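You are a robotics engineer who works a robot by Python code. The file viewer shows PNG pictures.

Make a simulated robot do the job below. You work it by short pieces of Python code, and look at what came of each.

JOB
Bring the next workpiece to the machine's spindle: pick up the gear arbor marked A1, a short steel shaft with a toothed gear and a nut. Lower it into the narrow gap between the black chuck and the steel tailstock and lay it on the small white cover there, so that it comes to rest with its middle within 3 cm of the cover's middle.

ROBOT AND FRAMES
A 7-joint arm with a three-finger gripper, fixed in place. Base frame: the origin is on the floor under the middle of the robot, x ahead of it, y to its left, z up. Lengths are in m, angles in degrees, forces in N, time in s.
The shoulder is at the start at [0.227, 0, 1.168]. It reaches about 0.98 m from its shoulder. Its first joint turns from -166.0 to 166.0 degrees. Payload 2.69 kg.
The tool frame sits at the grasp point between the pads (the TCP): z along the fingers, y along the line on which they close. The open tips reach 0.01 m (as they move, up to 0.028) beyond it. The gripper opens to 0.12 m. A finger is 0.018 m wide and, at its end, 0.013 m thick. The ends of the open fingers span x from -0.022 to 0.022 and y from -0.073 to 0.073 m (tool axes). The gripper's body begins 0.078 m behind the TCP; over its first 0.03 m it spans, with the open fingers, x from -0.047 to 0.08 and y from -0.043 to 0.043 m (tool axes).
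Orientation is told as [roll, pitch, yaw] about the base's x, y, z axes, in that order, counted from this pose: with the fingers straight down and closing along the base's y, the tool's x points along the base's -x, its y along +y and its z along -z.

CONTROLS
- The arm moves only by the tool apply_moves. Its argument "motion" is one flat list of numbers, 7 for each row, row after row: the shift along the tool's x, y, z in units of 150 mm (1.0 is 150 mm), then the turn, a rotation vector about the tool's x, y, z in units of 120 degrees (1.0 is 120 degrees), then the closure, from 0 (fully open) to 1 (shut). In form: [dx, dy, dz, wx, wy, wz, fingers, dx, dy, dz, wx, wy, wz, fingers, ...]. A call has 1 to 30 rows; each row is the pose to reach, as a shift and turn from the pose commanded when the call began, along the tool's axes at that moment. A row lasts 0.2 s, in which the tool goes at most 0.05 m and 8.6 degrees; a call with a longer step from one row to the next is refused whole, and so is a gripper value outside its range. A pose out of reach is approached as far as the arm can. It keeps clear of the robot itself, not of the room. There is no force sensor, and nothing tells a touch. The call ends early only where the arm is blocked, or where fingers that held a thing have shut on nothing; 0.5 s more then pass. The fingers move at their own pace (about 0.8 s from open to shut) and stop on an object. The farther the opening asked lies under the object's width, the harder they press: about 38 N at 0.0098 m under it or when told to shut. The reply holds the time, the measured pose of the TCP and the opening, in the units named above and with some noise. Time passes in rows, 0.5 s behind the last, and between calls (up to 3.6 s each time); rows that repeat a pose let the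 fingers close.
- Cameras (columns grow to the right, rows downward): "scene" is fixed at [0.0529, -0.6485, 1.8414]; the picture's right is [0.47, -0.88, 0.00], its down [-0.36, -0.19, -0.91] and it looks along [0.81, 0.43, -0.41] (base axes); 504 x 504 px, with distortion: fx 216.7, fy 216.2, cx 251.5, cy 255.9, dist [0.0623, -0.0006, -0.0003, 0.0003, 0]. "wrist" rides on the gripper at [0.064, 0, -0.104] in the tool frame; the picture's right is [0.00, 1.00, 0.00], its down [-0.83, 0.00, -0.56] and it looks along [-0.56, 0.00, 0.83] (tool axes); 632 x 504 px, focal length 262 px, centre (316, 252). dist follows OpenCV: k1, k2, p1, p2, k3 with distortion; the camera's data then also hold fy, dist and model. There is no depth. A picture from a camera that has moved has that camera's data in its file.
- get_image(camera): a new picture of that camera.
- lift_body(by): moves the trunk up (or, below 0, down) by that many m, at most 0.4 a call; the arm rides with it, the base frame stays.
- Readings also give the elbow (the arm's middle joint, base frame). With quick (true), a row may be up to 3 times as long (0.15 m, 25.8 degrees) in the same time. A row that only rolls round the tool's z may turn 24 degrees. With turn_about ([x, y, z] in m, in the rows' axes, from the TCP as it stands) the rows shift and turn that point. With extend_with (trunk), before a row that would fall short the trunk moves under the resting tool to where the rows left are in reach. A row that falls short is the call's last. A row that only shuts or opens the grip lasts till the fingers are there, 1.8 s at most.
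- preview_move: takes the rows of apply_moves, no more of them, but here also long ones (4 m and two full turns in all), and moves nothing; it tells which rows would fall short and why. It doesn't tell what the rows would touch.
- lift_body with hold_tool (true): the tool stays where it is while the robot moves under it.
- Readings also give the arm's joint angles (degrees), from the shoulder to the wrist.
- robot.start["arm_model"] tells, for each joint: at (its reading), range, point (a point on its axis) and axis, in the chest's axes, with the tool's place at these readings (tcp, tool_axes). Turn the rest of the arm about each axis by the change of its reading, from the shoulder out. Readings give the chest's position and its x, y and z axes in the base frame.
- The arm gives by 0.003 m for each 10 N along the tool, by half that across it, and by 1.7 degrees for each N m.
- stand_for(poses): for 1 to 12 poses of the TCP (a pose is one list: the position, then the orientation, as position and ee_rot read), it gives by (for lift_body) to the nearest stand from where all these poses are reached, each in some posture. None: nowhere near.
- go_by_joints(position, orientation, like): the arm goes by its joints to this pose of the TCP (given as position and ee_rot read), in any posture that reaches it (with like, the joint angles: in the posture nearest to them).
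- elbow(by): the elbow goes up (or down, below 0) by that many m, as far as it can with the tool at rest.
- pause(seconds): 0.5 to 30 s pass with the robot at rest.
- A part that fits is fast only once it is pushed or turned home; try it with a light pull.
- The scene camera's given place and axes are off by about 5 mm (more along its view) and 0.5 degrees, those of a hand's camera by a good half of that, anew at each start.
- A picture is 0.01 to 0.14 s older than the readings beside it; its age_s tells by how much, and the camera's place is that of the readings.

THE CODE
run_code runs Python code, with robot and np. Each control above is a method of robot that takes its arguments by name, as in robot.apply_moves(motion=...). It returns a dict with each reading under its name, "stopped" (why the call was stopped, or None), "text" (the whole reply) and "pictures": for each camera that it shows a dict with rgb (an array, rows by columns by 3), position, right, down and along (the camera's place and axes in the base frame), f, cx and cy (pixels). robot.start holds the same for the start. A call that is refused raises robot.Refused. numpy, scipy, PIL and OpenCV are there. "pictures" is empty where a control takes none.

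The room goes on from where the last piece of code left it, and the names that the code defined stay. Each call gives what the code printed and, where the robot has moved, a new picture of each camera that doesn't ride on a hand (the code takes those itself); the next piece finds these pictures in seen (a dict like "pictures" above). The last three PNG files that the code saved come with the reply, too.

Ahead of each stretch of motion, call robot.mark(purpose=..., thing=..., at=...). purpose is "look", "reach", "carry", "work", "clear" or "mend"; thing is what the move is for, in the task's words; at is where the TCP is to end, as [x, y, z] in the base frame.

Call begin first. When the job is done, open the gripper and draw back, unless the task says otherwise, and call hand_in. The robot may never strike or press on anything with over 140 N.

Request:
begin()

```text
The code runs in /workdir/runs/start0.
clock: 0.0
position: [0.509, 0.0101, 1.4965]
ee_rot: [-0.1, 0.0, 0.0]
opening: 0.1201
joint angles: [30.3, -10.3, 24.2, 76.0, 4.6, 113.3, -4.7]
elbow: [0.2047, 0.0318, 1.5621]
trunk travel left (down, up): [-0.465, 0.121]
chest position: [0.229, -0.0002, 1.1675]
chest axes: [[1.0, -0.0002, -0.0005], [0.0002, 1.0, -0.0003], [0.0005, 0.0003, 1.0]]
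at 0 s; pictures: scene
```

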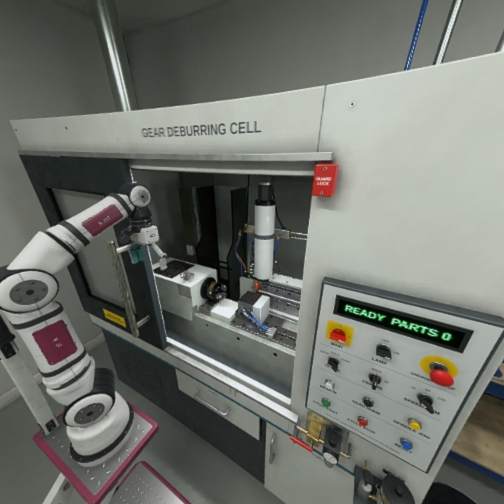

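```python
from PIL import Image
import cv2
print({k:(v if k not in('pictures',) else list(v.keys())) for k,v in robot.start.items()})
s=robot.get_image(camera="scene"); w=robot.get_image(camera="wrist")
print(s['text']); 
S=s['pictures']['scene']; W=w['pictures']['wrist']
print({k:v for k,v in S.items() if k!='rgb'}); print({k:v for k,v in W.items() if k!='rgb'})
Image.fromarray(S['rgb']).resize((1512,1512),Image.LANCZOS).save('s.png')
Image.fromarray(S['rgb'][220:380,130:310]).resize((1440,1280),Image.BICUBIC).save('s2.png')
Image.fromarray(W['rgb']).resize((1264,1008),Image.LANCZOS).save('w.png')
```

```text
{'stopped': None, 'text': 'clock: 0.0\nposition: [0.509, 0.0101, 1.4965]\nee_rot: [-0.1, 0.0, 0.0]\nopening: 0.1201\njoint angles: [30.3, -10.3, 24.2, 76.0, 4.6, 113.3, -4.7]\nelbow: [0.2047, 0.0318, 1.5621]\ntrunk travel left (down, up): [-0.465, 0.121]\nchest position: [0.229, -0.0002, 1.1675]\nchest axes: [[1.0, -0.0002, -0.0005], [0.0002, 1.0, -0.0003], [0.0005, 0.0003, 1.0]]', 'clock': 0.0, 'position': [0.509, 0.0101, 1.4965], 'ee_rot': [-0.1, 0.0, 0.0], 'opening': 0.1201, 'joint angles': [30.3, -10.3, 24.2, 76.0, 4.6, 113.3, -4.7], 'elbow': [0.2047, 0.0318, 1.5621], 'trunk travel left (down, up)': [-0.465, 0.121], 'chest position': [0.229, -0.0002, 1.1675], 'chest axes': [[1.0, -0.0002, -0.0005], [0.0002, 1.0, -0.0003], [0.0005, 0.0003, 1.0]], 'pictures': ['scene', 'wrist'], 'arm_model': {'at': [30.31, -10.32, 24.17, 76.02, 4.59, 113.34, -4.65], 'range': [[-164.0, 164.0], [-84.0, 118.0], [-147.0, 147.0], [2.0, 147.0], [-164.0, 164.0], [-115.0, 115.0], [-172.0, 172.0]], 'point': [[-0.0005, -0.0003, -0.1565], [-0.0005, -0.0003, 0.0013], [-0.0188, 0.0103, 0.1171], [-0.0236, 0.0312, 0.3935], [0.0633, 0.0272, 0.4729], [0.2797, 0.0095, 0.5667], [0.2797, 0.0096, 0.4967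]], 'axis': [[0.0005, 0.0003, -1.0], [0.5047, 0.8633, 0.0005], [-0.1552, 0.0902, 0.9838], [0.1127, 0.9909, -0.0731], [0.9149, -0.0748, 0.3967], [0.0813, 0.9967, 0.0003], [0.0006, 0.0003, -1.0]], 'slides': [False, False, False, False, False, False, False], 'tcp': [0.2798, 0.0096, 0.3313], 'tool_axes': [[-1.0, 0.0002, -0.0006], [0.0002, 1.0, 0.0003], [0.0006, 0.0003, -1.0]]}}
taken
{'position': array([ 0.0529, -0.6485,  1.8414]), 'right': array([ 0.468 , -0.8837,  0.    ]), 'down': array([-0.3646, -0.1931, -0.9109]), 'along': array([ 0.805 ,  0.4263, -0.4125]), 'f': 216.7, 'cx': 251.5, 'cy': 255.9, 'fy': 216.2, 'dist': array([ 0.0623, -0.0006, -0.0003,  0.0003,  0.    ]), 'model': 'radial', 'age_s': 0.022}
{'position': array([0.4438, 0.0089, 1.5999]), 'right': array([-2.9e-03,  1.0e+00, -4.0e-04]), 'down': array([0.8305, 0.0026, 0.557 ]), 'along': array([ 0.557 ,  0.0013, -0.8305]), 'f': 261.9, 'cx': 316.0, 'cy': 252.0, 'age_s': 0.042}
at 0 s; pictures: s.png, s2.png, w.png
```

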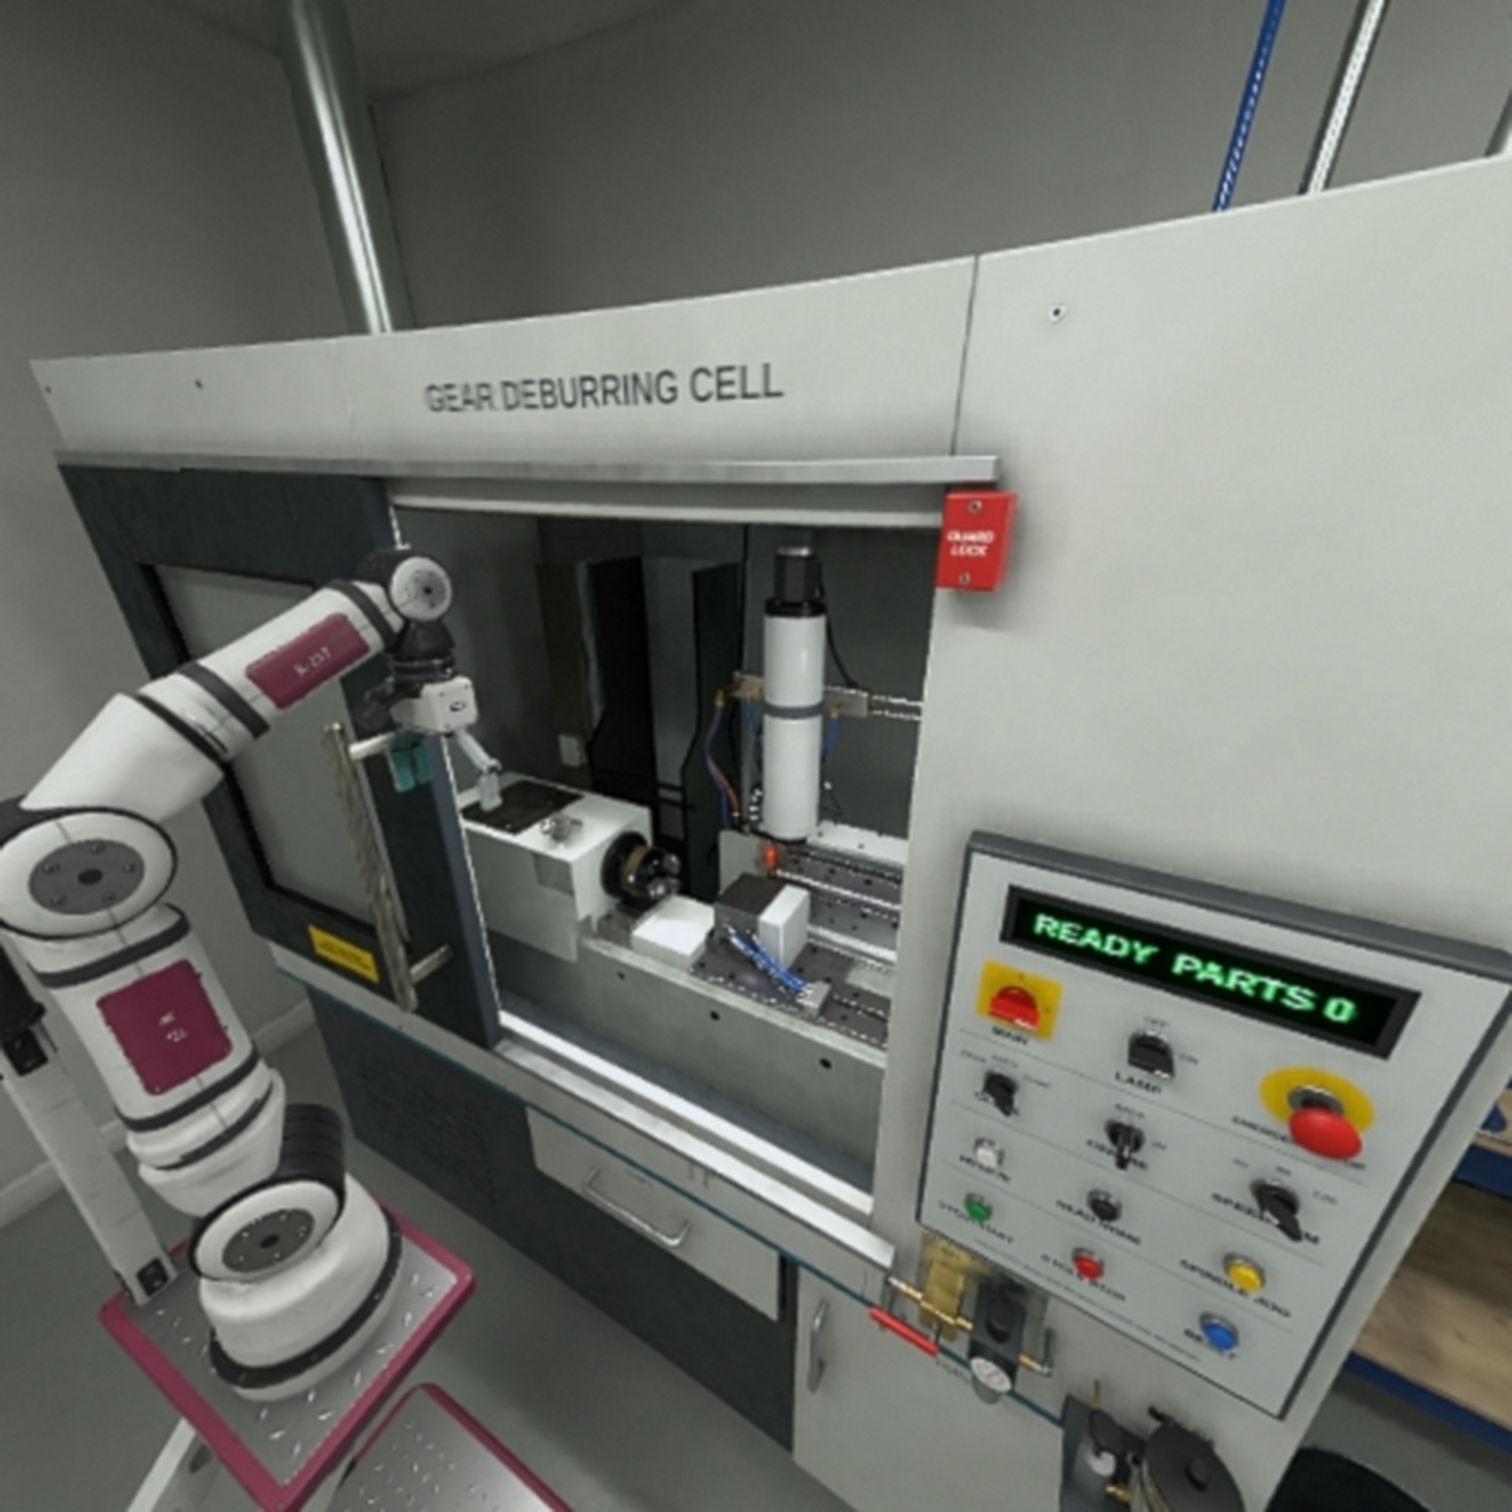

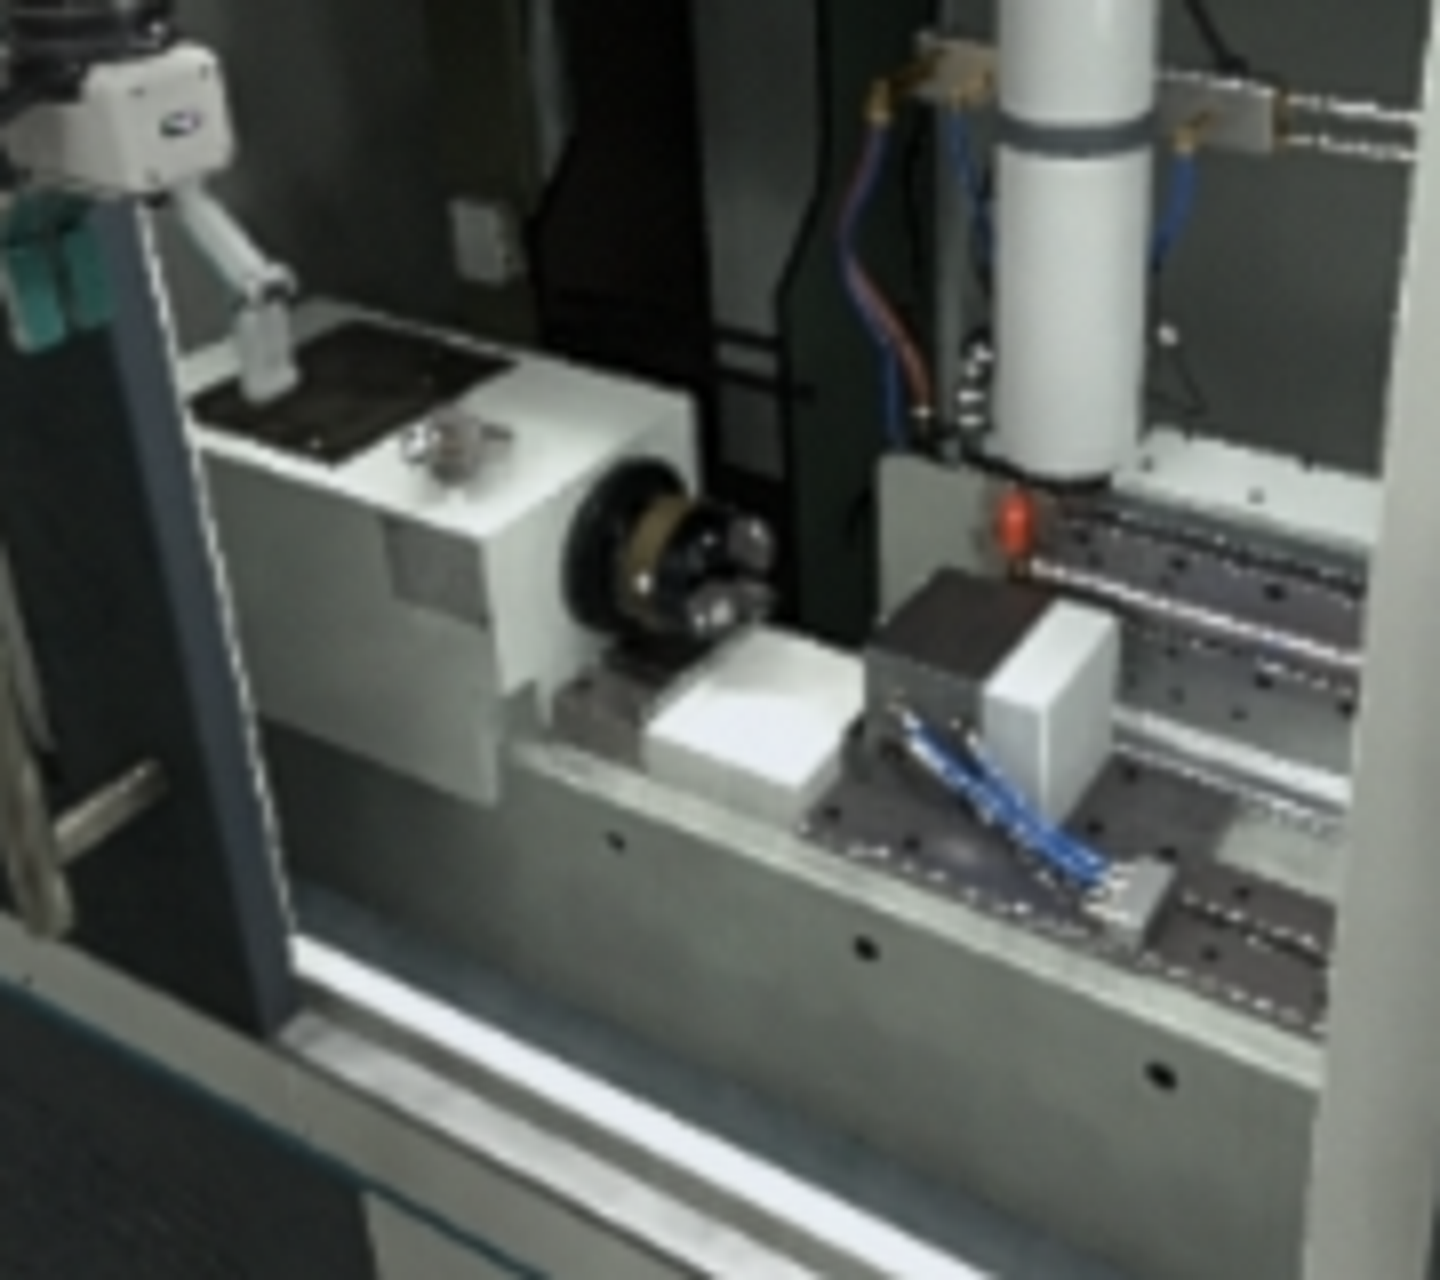

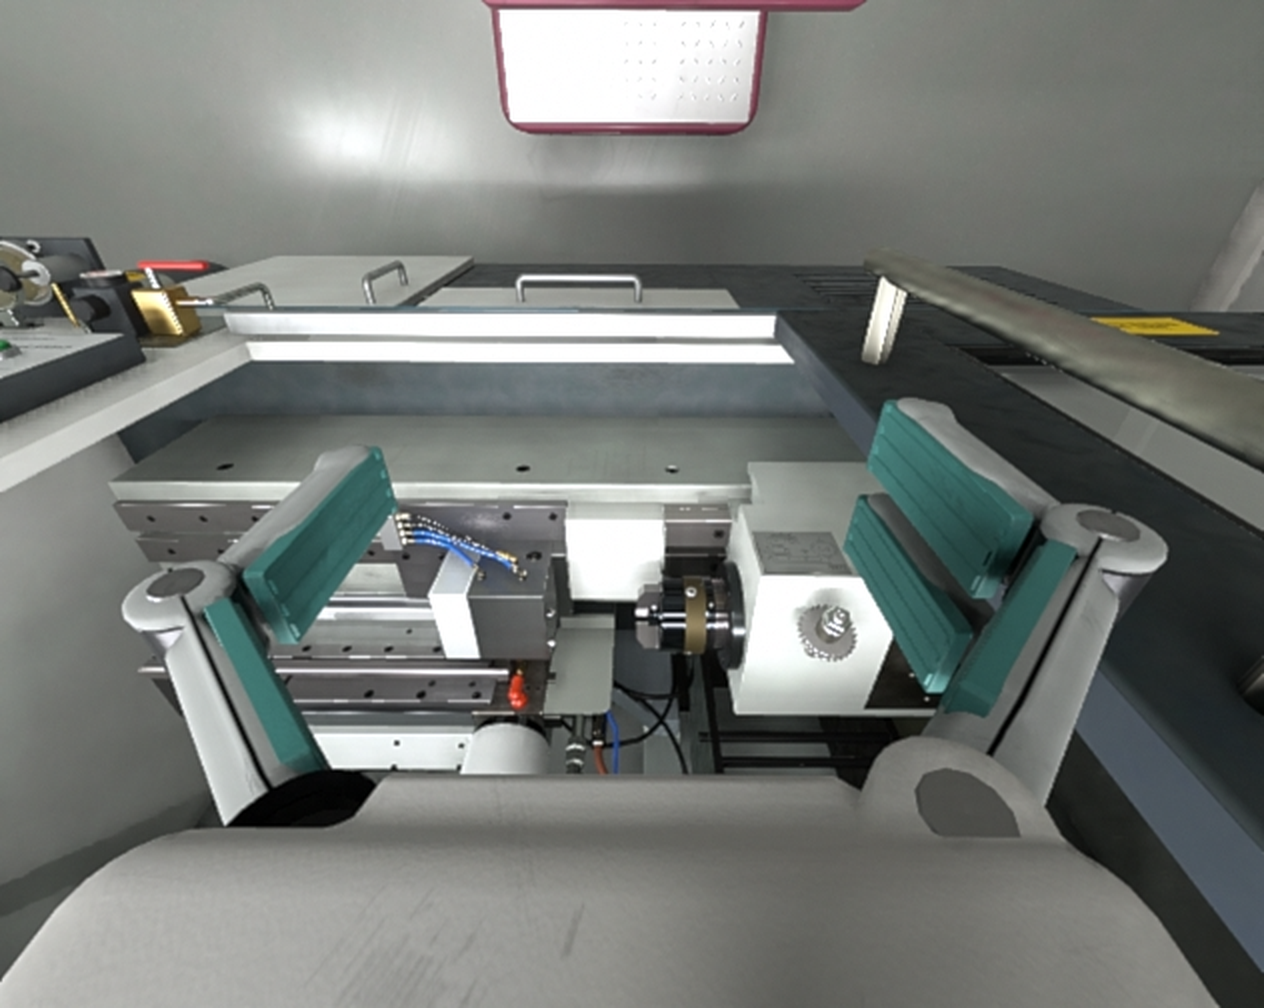

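```python
def avg(cam,n=8):
    ims=[];P=None
    for i in range(n):
        r=robot.get_image(camera=cam); P=r['pictures'][cam]; ims.append(P['rgb'].astype(float))
    P=dict(P); P['rgb']=np.clip(np.mean(ims,0),0,255).astype(np.uint8); return P
def crop(P,x0,y0,x1,y1,k,name,grid=10,gamma=1.0):
    im=P['rgb'][y0:y1,x0:x1]
    if gamma!=1: im=(255*(im/255.)**gamma).astype(np.uint8)
    im=cv2.resize(im,None,fx=k,fy=k,interpolation=cv2.INTER_CUBIC).copy()
    if grid:
        for x in range((x0//grid+1)*grid,x1,grid):
            X=int((x-x0+.5)*k); cv2.line(im,(X,0),(X,10),(255,255,0),1); cv2.putText(im,str(x),(X-14,24),0,0.45,(255,255,0),1)
        for y in range((y0//grid+1)*grid,y1,grid):
            Y=int((y-y0+.5)*k); cv2.line(im,(0,Y),(10,Y),(255,255,0),1); cv2.putText(im,str(y),(12,Y+5),0,0.45,(255,255,0),1)
    Image.fromarray(im).save(name); return im
S0=avg('scene'); W0=avg('wrist')
crop(W0,360,255,470,365,10,'w.png')
crop(S0,150,250,230,310,16,'s.png')
crop(W0,200,235,380,370,7,'w2.png')
print(robot.get_image(camera='scene').keys())
```

```text
dict_keys(['stopped', 'text', 'taken', 'pictures'])
at 0 s; pictures: w.png, s.png, w2.png
```

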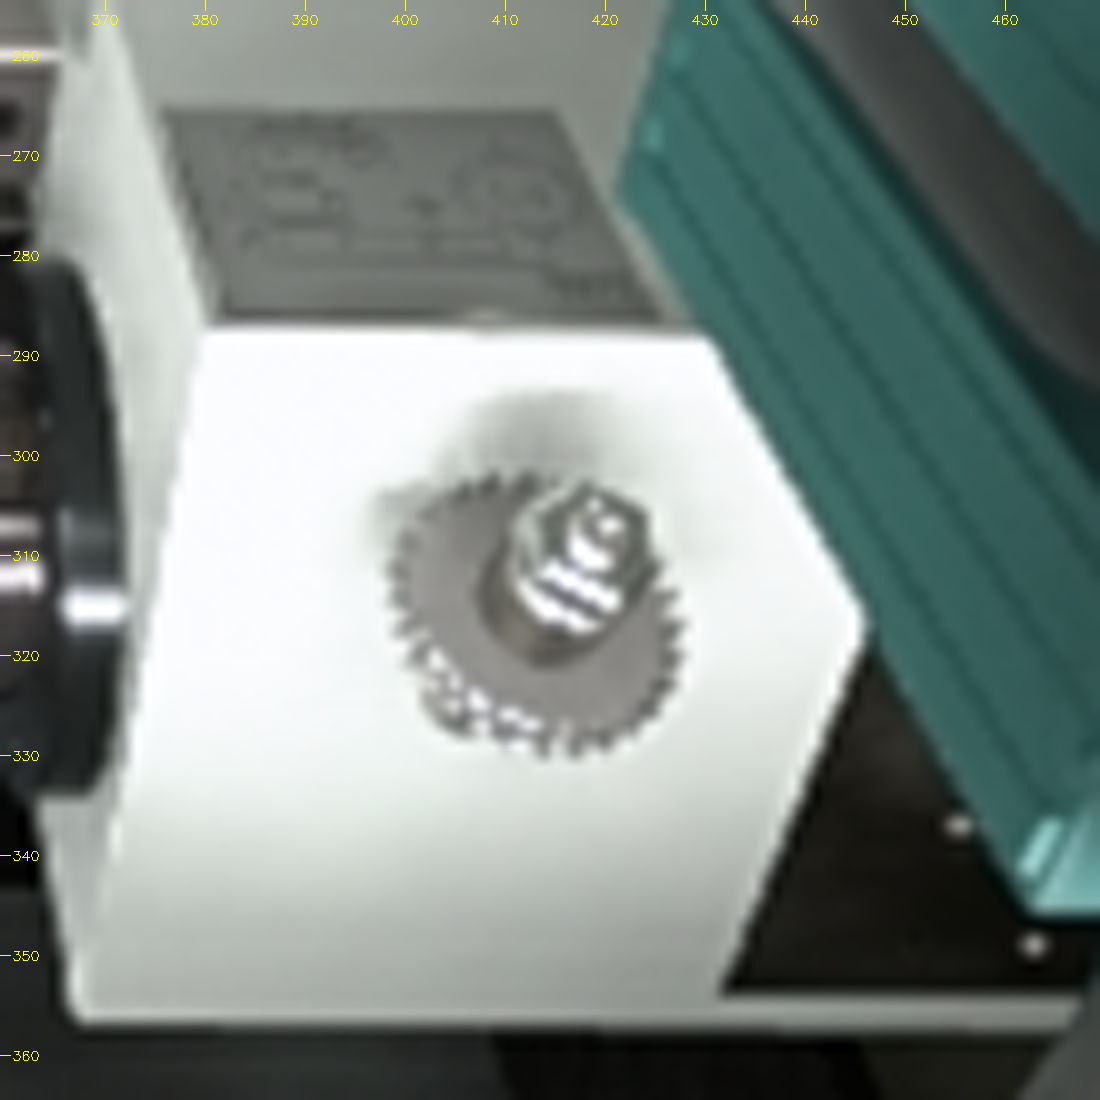

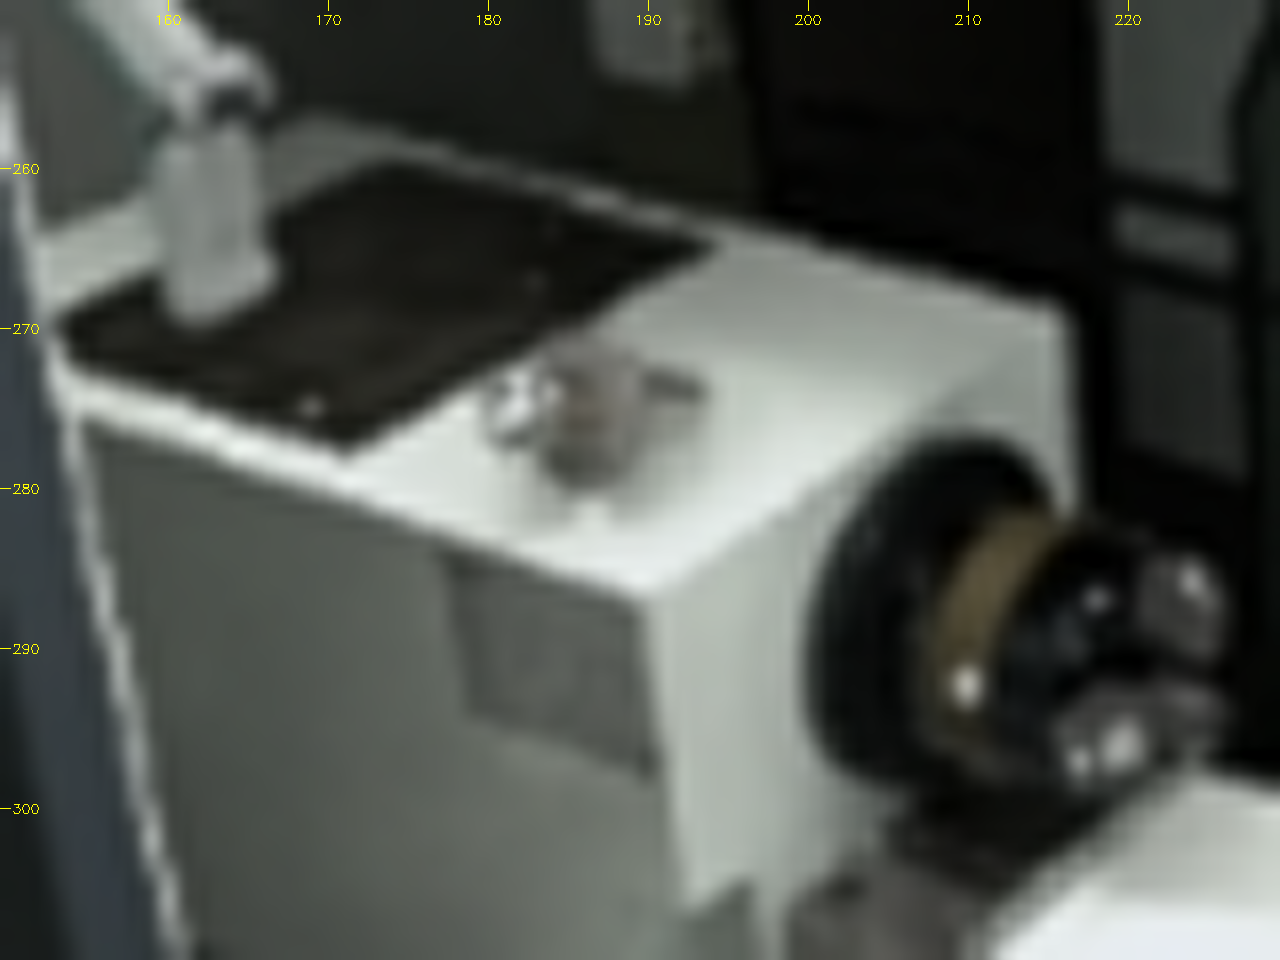

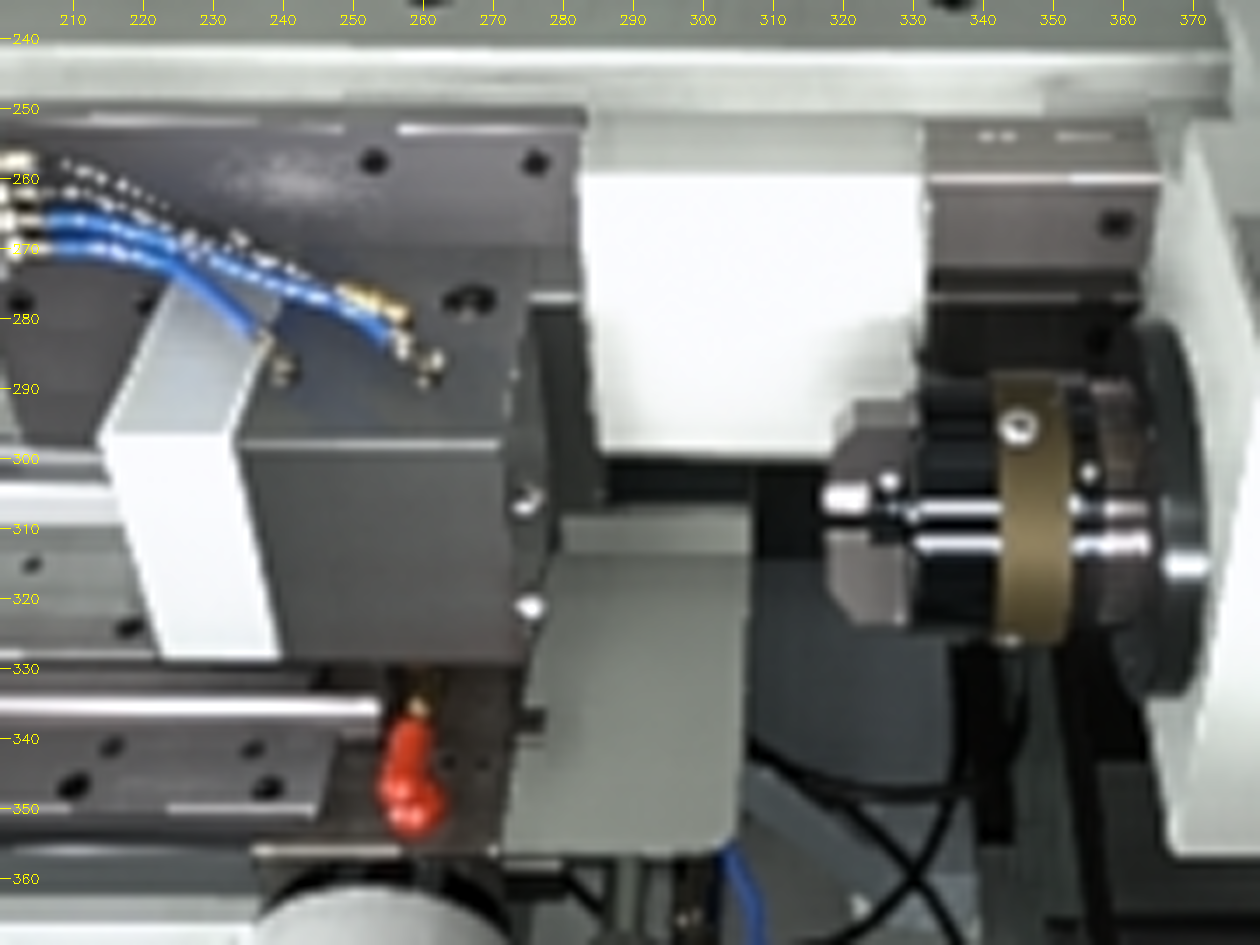

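```python
def ray(P,u,v):
    fx=P['f']; fy=P.get('fy',fx)
    if 'dist' in P:
        K=np.array([[fx,0,P['cx']],[0,fy,P['cy']],[0,0,1]])
        x,y=cv2.undistortPoints(np.array([[[u,v]]],float),K,np.array(P['dist']))[0,0]
    else: x,y=(u-P['cx'])/fx,(v-P['cy'])/fy
    d=np.array(P['along'])+x*np.array(P['right'])+y*np.array(P['down']); return np.array(P['position']),d/np.linalg.norm(d)
def proj(P,X):
    X=np.atleast_2d(X)-P['position']; z=X@P['along']; x=X@P['right']/z; y=X@P['down']/z
    fx=P['f']; fy=P.get('fy',fx)
    if 'dist' in P:
        k1,k2,p1,p2,k3=P['dist']; r=x*x+y*y; c=1+k1*r+k2*r*r+k3*r**3
        x,y=x*c+2*p1*x*y+p2*(r+2*x*x), y*c+p1*(r+2*y*y)+2*p2*x*y
    return np.c_[fx*x+P['cx'],fy*y+P['cy']]
def tri(*obs):
    A=np.zeros((3,3));b=np.zeros(3);R=[ray(*o) for o in obs]
    for o,d in R:
        M=np.eye(3)-np.outer(d,d);A+=M;b+=M@o
    X=np.linalg.solve(A,b)
    return X.round(4),[round(float(np.linalg.norm(np.cross(X-o,d))),4) for o,d in R]
def hit(P,u,v,val,ax=2):
    o,d=ray(P,u,v); return (o+d*(val-o[ax])/d[ax]).round(4)
C={'hs front':((380,287.3),(190,286.7)),'hs back':((367,356.5),(216,268.5)),'plate':((431.5,354),(194.7,265)),
'cov FL':((331.5,259.5),(210.2,310.8)),'cov FR':((282.5,259.5),(229.1,317.6)),
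'gear':((413,316),(186.5,275.5)),'nut tip':((420,306.5),(180.3,274.5)),
'tail FL':((271,298),(237.6,300.6)),'tail white FR':((214,296.7),(259.8,308)),'tail white BR':((223,328.5),(269,296.6)),'tail BL':((274,329),(247.5,290.3)),
'red':((258,347),(256.4,285)),'hole':((261.5,234),(237.7,338)),'hole2':((336,234.3),(206.5,324.5)),'hole3':((112.5,233.3),(274.6,353.9))}
for k,(a,b) in C.items(): print(k,tri((W0,*a),(S0,*b)))
crop(S0,195,265,285,340,14,'s.png')
crop(S0,100,140,340,430,5,'s2.png',grid=20,gamma=.7)
crop(W0,0,100,632,420,2,'w.png',grid=20,gamma=.8)
```

```text
hs front (array([0.8157, 0.1464, 1.1779]), [0.001, 0.001])
hs back (array([1.055 , 0.1445, 1.1815]), [0.0003, 0.0003])
plate (array([1.044 , 0.3128, 1.1765]), [0.0036, 0.0036])
cov FL (array([0.8583, 0.0528, 1.0151]), [0.0019, 0.0019])
cov FR (array([ 0.8569, -0.0809,  1.018 ]), [0.0017, 0.0017])
gear (array([0.873 , 0.2208, 1.2035]), [0.0027, 0.0027])
nut tip (array([0.817 , 0.2122, 1.2361]), [0.0017, 0.0017])
tail FL (array([ 0.9142, -0.1049,  1.1061]), [0.0027, 0.0027])
tail white FR (array([ 0.9061, -0.2477,  1.1115]), [0.0019, 0.0019])
tail white BR (array([ 1.0263, -0.2484,  1.1109]), [0.0025, 0.0025])
tail BL (array([ 1.0272, -0.1065,  1.1104]), [0.0034, 0.0034])
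red (array([ 1.0617, -0.1493,  1.1425]), [0.0043, 0.0043])
hole (array([ 0.8308, -0.1512,  0.924 ]), [0.0023, 0.0023])
hole2 (array([0.8323, 0.0694, 0.9248]), [0.0007, 0.0007])
hole3 (array([ 0.7083, -0.4242,  1.0969]), [0.0218, 0.0218])
at 0 s; pictures: s.png, s2.png, w.png
```

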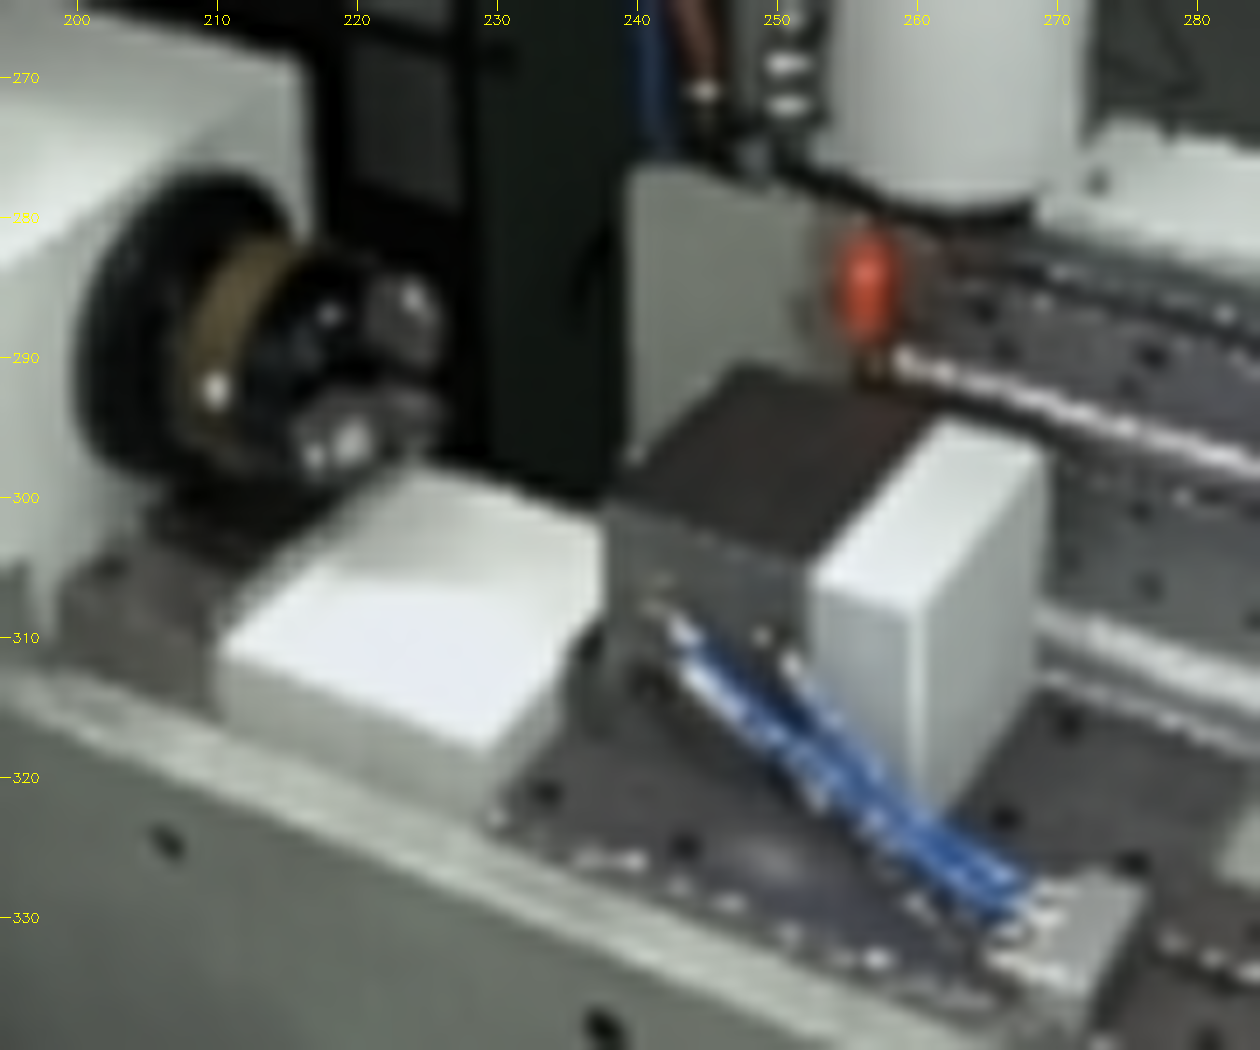

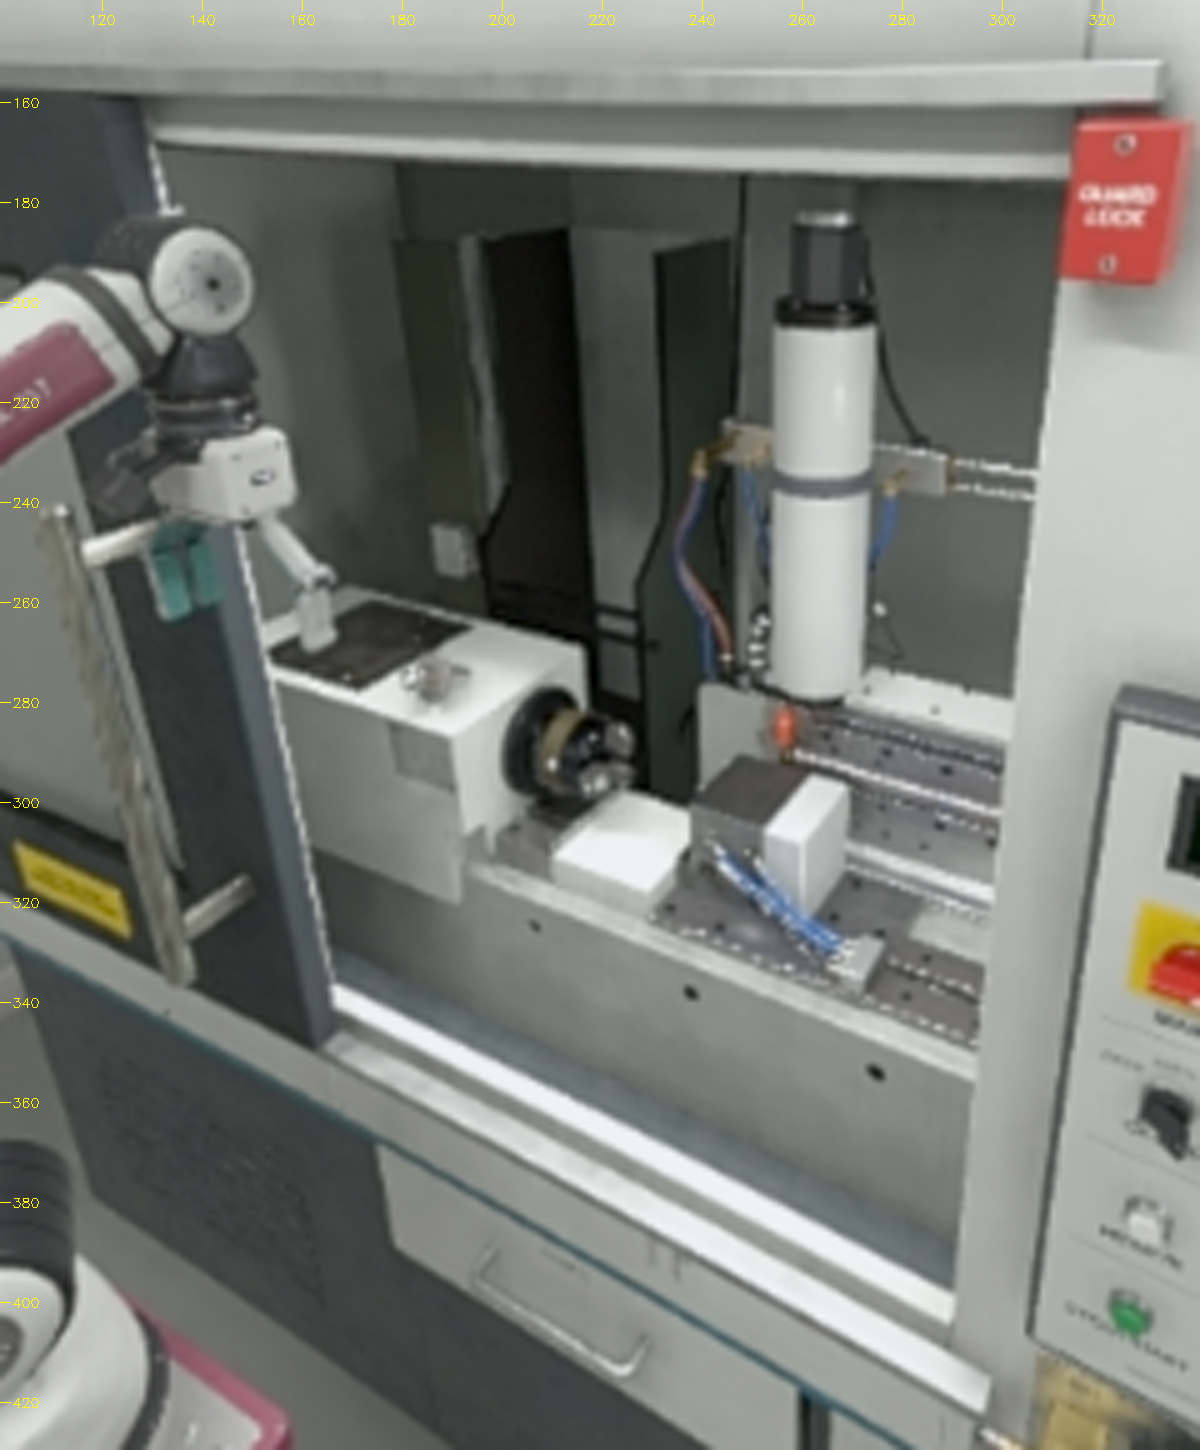

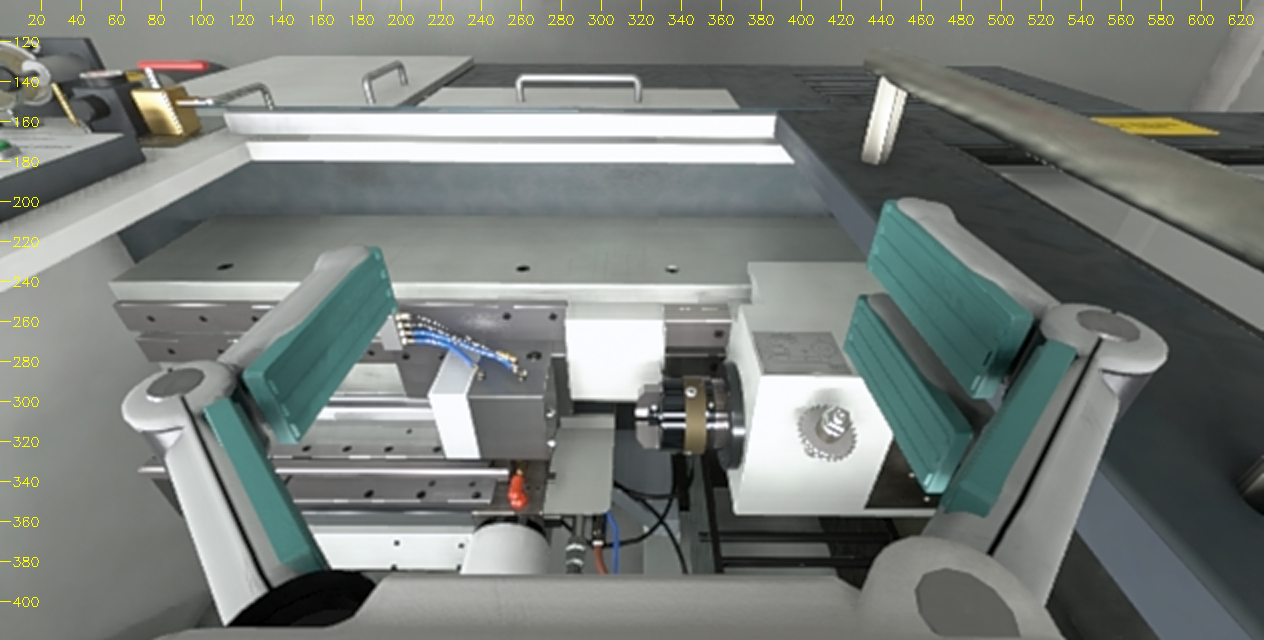

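```python
C={'door bottom front':((387,157),(162,349)),'rail R':((112,155.5),(297,416)),'sill R back':((125,179),(290.5,399.5)),'sill L back':((396.5,181),(166,336.5)),
'handle bottom':((437,130),(136,336)),'handle post':((437,179),(149,316.5)),
'chuck tip':((317.5,308),(223,291.5)),'chuck screw':((345,295.5),(210,292.2))}
for k,(a,b) in C.items(): print(k,tri((W0,*a),(S0,*b)))
print('cov', hit(W0,285.5,299.5,1.0165),hit(W0,329,299.5,1.0165), hit(S0,224,297.6,1.0165))
print('top open',hit(S0,131,168,.66,0),hit(S0,312,175,.66,0))
print('door edge',hit(W0,396.5,181,.66,0),hit(W0,435,228,.66,0),hit(W0,590,460,.66,0), hit(W0,632,425,.62,0))
print('cyl', hit(S0,262,279,1.15,0),hit(W0,255,362,1.15,0))
```

```text
door bottom front (array([0.6182, 0.202 , 0.8743]), [0.0053, 0.0053])
rail R (array([ 0.6296, -0.547 ,  0.8671]), [0.007, 0.007])
sill R back (array([ 0.6743, -0.5105,  0.8935]), [0.0044, 0.0044])
sill L back (array([0.675 , 0.2303, 0.9006]), [0.0049, 0.0049])
handle bottom (array([0.5322, 0.2575, 1.0165]), [0.0023, 0.0023])
handle post (array([0.6151, 0.2549, 1.0765]), [0.0009, 0.0009])
chuck tip (array([0.943 , 0.0144, 1.1129]), [0.0026, 0.0026])
chuck screw (array([0.9067, 0.0842, 1.1063]), [0.0012, 0.0012])
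cov [ 1.01   -0.0828  1.0165] [1.0096 0.05   1.0165] [1.0013 0.0547 1.0165]
top open [0.66   0.2072 1.7958] [ 0.66   -0.5041  1.7981]
door edge [0.66   0.2101 0.9587] [0.66   0.2142 1.2024] [0.66   0.1959 1.5307] [0.62   0.2023 1.5259]
cyl [ 1.15   -0.1437  1.1324] [ 1.15   -0.1707  1.1352]
at 0 s; pictures: none, as the robot has not moved
```

```python
from scipy.spatial.transform import Rotation as Rot, Slerp
AM=robot.start['arm_model']
R0=np.diag([-1.,1,-1])
def Rof(rpy): return Rot.from_euler('xyz',rpy,degrees=True).as_matrix()@R0
def rpy_of(R): return Rot.from_matrix(R@R0.T).as_euler('xyz',degrees=True)
def fk(q,cp=np.array([0.229,-0.0002,1.1675]),ca=np.eye(3)):
    R=np.eye(3);t=np.zeros(3);pts=[];axs=[]
    for i in range(7):
        p=np.array(AM['point'][i]);a=np.array(AM['axis'][i]);a=a/np.linalg.norm(a)
        pts.append(R@p+t);axs.append(R@a)
        Ri=Rot.from_rotvec(a*np.radians(q[i]-AM['at'][i])).as_matrix()
        t=t+R@(p-Ri@p);R=R@Ri
    A=np.array(ca).T
    return cp+A@(R@np.array(AM['tcp'])+t), A@R@np.array(AM['tool_axes']).T, cp+np.array(pts)@A.T, np.array(axs)@A.T
print(fk(AM['at']))
print('far end',hit(S0,193.6,274.3,1.187),hit(W0,405.5,326,1.187),tri((S0,193.3,274),(W0,405.5,326)))
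for pit in (0,-10,-20,-30):
    print(pit,robot.stand_for(poses=[[0.89,0.22,1.2,0,pit,0],[0.95,-0.03,1.04,0,pit,0],[0.88,0.22,1.29,0,pit,0]])['text'])
def rows_for(poses,p0,Rc):
    out=[]
    for p,R,g in poses:
        out+=list(Rc.T@(np.array(p)-p0)/0.15)+list(Rot.from_matrix(Rc.T@R).as_rotvec(degrees=True)/120)+[g]
    return [float(x) for x in out]
p0=np.array(robot.start['position']);Rc=Rof(robot.start['ee_rot'])
r=robot.preview_move(motion=rows_for([([0.74,0.1,1.36],Rof([0,-10,0]),0),([0.86,0.21,1.29],Rof([0,-20,0]),0),([0.89,0.22,1.2],Rof([0,-20,0]),0)],p0,Rc))
print(r)
print(Rof([10,-20,0]))
```

```text
(array([0.5088, 0.0094, 1.4988]), array([[-1.e+00,  2.e-04,  6.e-04],
       [ 2.e-04,  1.e+00,  3.e-04],
       [-6.e-04,  3.e-04, -1.e+00]]), array([[ 2.2850e-01, -5.0000e-04,  1.0110e+00],
       [ 2.2850e-01, -5.0000e-04,  1.1688e+00],
       [ 2.1020e-01,  1.0100e-02,  1.2846e+00],
       [ 2.0540e-01,  3.1000e-02,  1.5610e+00],
       [ 2.9230e-01,  2.7000e-02,  1.6404e+00],
       [ 5.0870e-01,  9.3000e-03,  1.7342e+00],
       [ 5.0870e-01,  9.4000e-03,  1.6642e+00]]), array([[ 4.99999915e-04,  2.99999949e-04, -9.99999830e-01],
       [ 5.04697671e-01,  8.63296016e-01,  4.99997693e-04],
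       [-1.55193364e-01,  9.01961433e-02,  9.83757935e-01],
       [ 1.12704074e-01,  9.90935818e-01, -7.31026423e-02],
       [ 9.14896368e-01, -7.47997030e-02,  3.96698425e-01],
       [ 8.12991598e-02,  9.96689699e-01,  2.99996900e-04],
       [ 5.99999865e-04,  2.99999933e-04, -9.99999775e-01]]))
far end [0.921  0.2134 1.187 ] [0.9287 0.2197 1.187 ] (array([0.9263, 0.2194, 1.1868]), [0.0018, 0.0018])
0 by: None
-10 by: None
-20 by: -0.1
-30 by: -0.1
{'stopped': None, 'text': 'every row is in reach', 'every row is in reach': '', 'pictures': {}}
[[-0.93969262 -0.05939117  0.33682409]
 [ 0.          0.98480775  0.17364818]
 [-0.34202014  0.16317591 -0.92541658]]
at 0 s; pictures: scene
```

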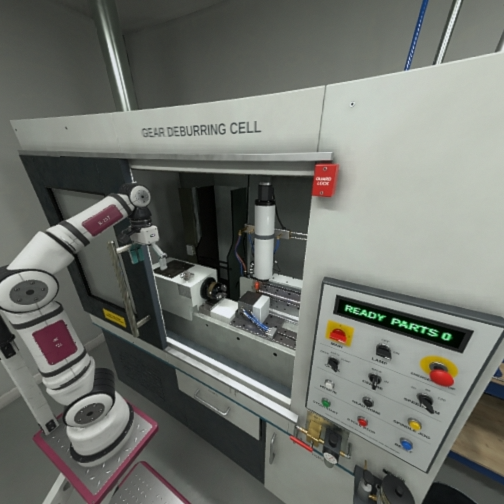

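```python
from scipy.optimize import least_squares
np.set_printoptions(suppress=True,precision=4,linewidth=160)
RG=np.array(AM['range'])
def ikstep(q,p,R,cp=np.array([0.229,-0.0002,1.1675]),it=30):
    q=np.array(q,float)
    for _ in range(it):
        t,Rt,pts,ax=fk(q,cp)
        e=np.r_[p-t,Rot.from_matrix(R@Rt.T).as_rotvec()]
        J=np.array([np.r_[np.cross(ax[i],t-pts[i]),ax[i]] for i in range(7)]).T
        q+=np.degrees(J.T@np.linalg.solve(J@J.T+1e-4*np.eye(6),e)); q=np.clip(q,RG[:,0],RG[:,1])
    return q,np.linalg.norm(e[:3])
def door_clear(q,cp=np.array([0.229,-0.0002,1.1675])):
    t,R,pts,ax=fk(q,cp); ch=np.vstack([pts[1:],t]); P=np.vstack([np.linspace(ch[i],ch[i+1],30) for i in range(len(ch)-1)])
    dx=np.maximum(np.maximum(0.615-P[:,0],P[:,0]-0.68),0); dy=np.maximum(0.2-P[:,1],0)
    return np.hypot(dx,dy).min().round(3), np.hypot(P[:,0]-.532,P[:,1]-.257).min().round(3)
def sim(way,q):
    p,R,_,_=fk(q)
    for p1,rpy in way:
        R1=Rof(rpy); sl=Slerp([0,1],Rot.from_matrix([R,R1]))
        for s in np.linspace(0,1,12)[1:]:
            q,e=ikstep(q,p+(np.array(p1)-p)*s,sl(s).as_matrix())
        p,R=np.array(p1),R1
        print(p1,rpy,q.round(0),round(e,4),'elbow',fk(q)[2][3],'wrist',fk(q)[2][5],door_clear(q))
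    return q
for pit in(-20,-30):
  sim([([0.76,0.08,1.37],[0,pit/2,0]),([0.85,0.21,1.29],[0,pit,0]),([0.88,0.22,1.205],[0,pit,0]),([0.9,-.03,1.25],[0,pit,0]),([0.93,-.03,1.04],[0,pit,0])],np.array(AM['at']))
for pit in (-10,-15,-20,-25,-30,-40):
    print(pit,[robot.stand_for(poses=[p+[0,pit,0]])['text'] for p in ([0.88,0.22,1.205],[0.93,-0.03,1.04],[0.85,0.22,1.29])])
```

```text
[0.76, 0.08, 1.37] [0, -10.0, 0] [ 15.  20.  36.  67. -15.  87.  18.] 0.0 elbow [ 0.3925 -0.0204  1.5266] wrist [0.7192 0.08   1.6018] (np.float64(0.126), np.float64(0.227))
[0.85, 0.21, 1.29] [0, -20, 0] [ -3.  33.  33.  62. -29.  72.  34.] 0.0 elbow [0.4689 0.0339 1.4792] wrist [0.7696 0.21   1.5112] (np.float64(0.039), np.float64(0.167))
[0.88, 0.22, 1.205] [0, -20, 0] [ -4.  39.  31.  66. -32.  64.  37.] 0.0 elbow [0.5004 0.0402 1.4512] wrist [0.7996 0.22   1.4262] (np.float64(0.049), np.float64(0.177))
[0.9, -0.03, 1.25] [0, -20, 0] [ 22.  36.  35.  65. -23.  65.  11.] 0.0 elbow [ 0.4726 -0.0758  1.4689] wrist [ 0.8195 -0.03    1.4712] (np.float64(0.25), np.float64(0.329))
[0.93, -0.03, 1.04] [0, -20, 0] [ 19.  49.  28.  77. -31.  41.  17.] 0.0 elbow [ 0.5343 -0.0868  1.402 ] wrist [ 0.8496 -0.03    1.2612] (np.float64(0.262), np.float64(0.332))
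[0.76, 0.08, 1.37] [0, -15.0, 0] [ 17.  16.  36.  73. -14.  80.  18.] 0.0 elbow [ 0.3691 -0.0192  1.5365] wrist [0.6991 0.08   1.5974] (np.float64(0.122), np.float64(0.22))
[0.85, 0.21, 1.29] [0, -30, 0] [ -2.  27.  33.  75. -33.  58.  40.] 0.0 elbow [0.4349 0.026  1.5035] wrist [0.7324 0.21   1.4939] (np.float64(0.02), np.float64(0.149))
[0.88, 0.22, 1.205] [0, -30, 0] [ -4.  34.  29.  78. -38.  49.  45.] 0.0 elbow [0.4724 0.036  1.4762] wrist [0.7624 0.22   1.4089] (np.float64(0.03), np.float64(0.16))
[0.9, -0.03, 1.25] [0, -30, 0] [ 27.  30.  37.  78. -25.  48.  14.] 0.0 elbow [ 0.4382 -0.0804  1.4928] wrist [ 0.7824 -0.03    1.4539] (np.float64(0.245), np.float64(0.327))
[0.93, -0.03, 1.04] [0, -30, 0] [ 19.  44.  24.  87. -36.  24.  25.] 0.0 elbow [ 0.5172 -0.081   1.4248] wrist [ 0.8124 -0.03    1.2439] (np.float64(0.253), np.float64(0.331))
-10 ['by: -0.1', 'by: -0.1', 'by: None']
-15 ['by: -0.1', 'by: -0.1', 'by: 0.0']
-20 ['by: -0.1', 'by: -0.1', 'by: 0.0']
-25 ['by: -0.1', 'by: -0.1', 'by: 0.0']
-30 ['by: -0.1', 'by: 0.0', 'by: 0.0']
-40 ['by: 0.0', 'by: 0.0', 'by: 0.0']
at 0 s; pictures: scene
```

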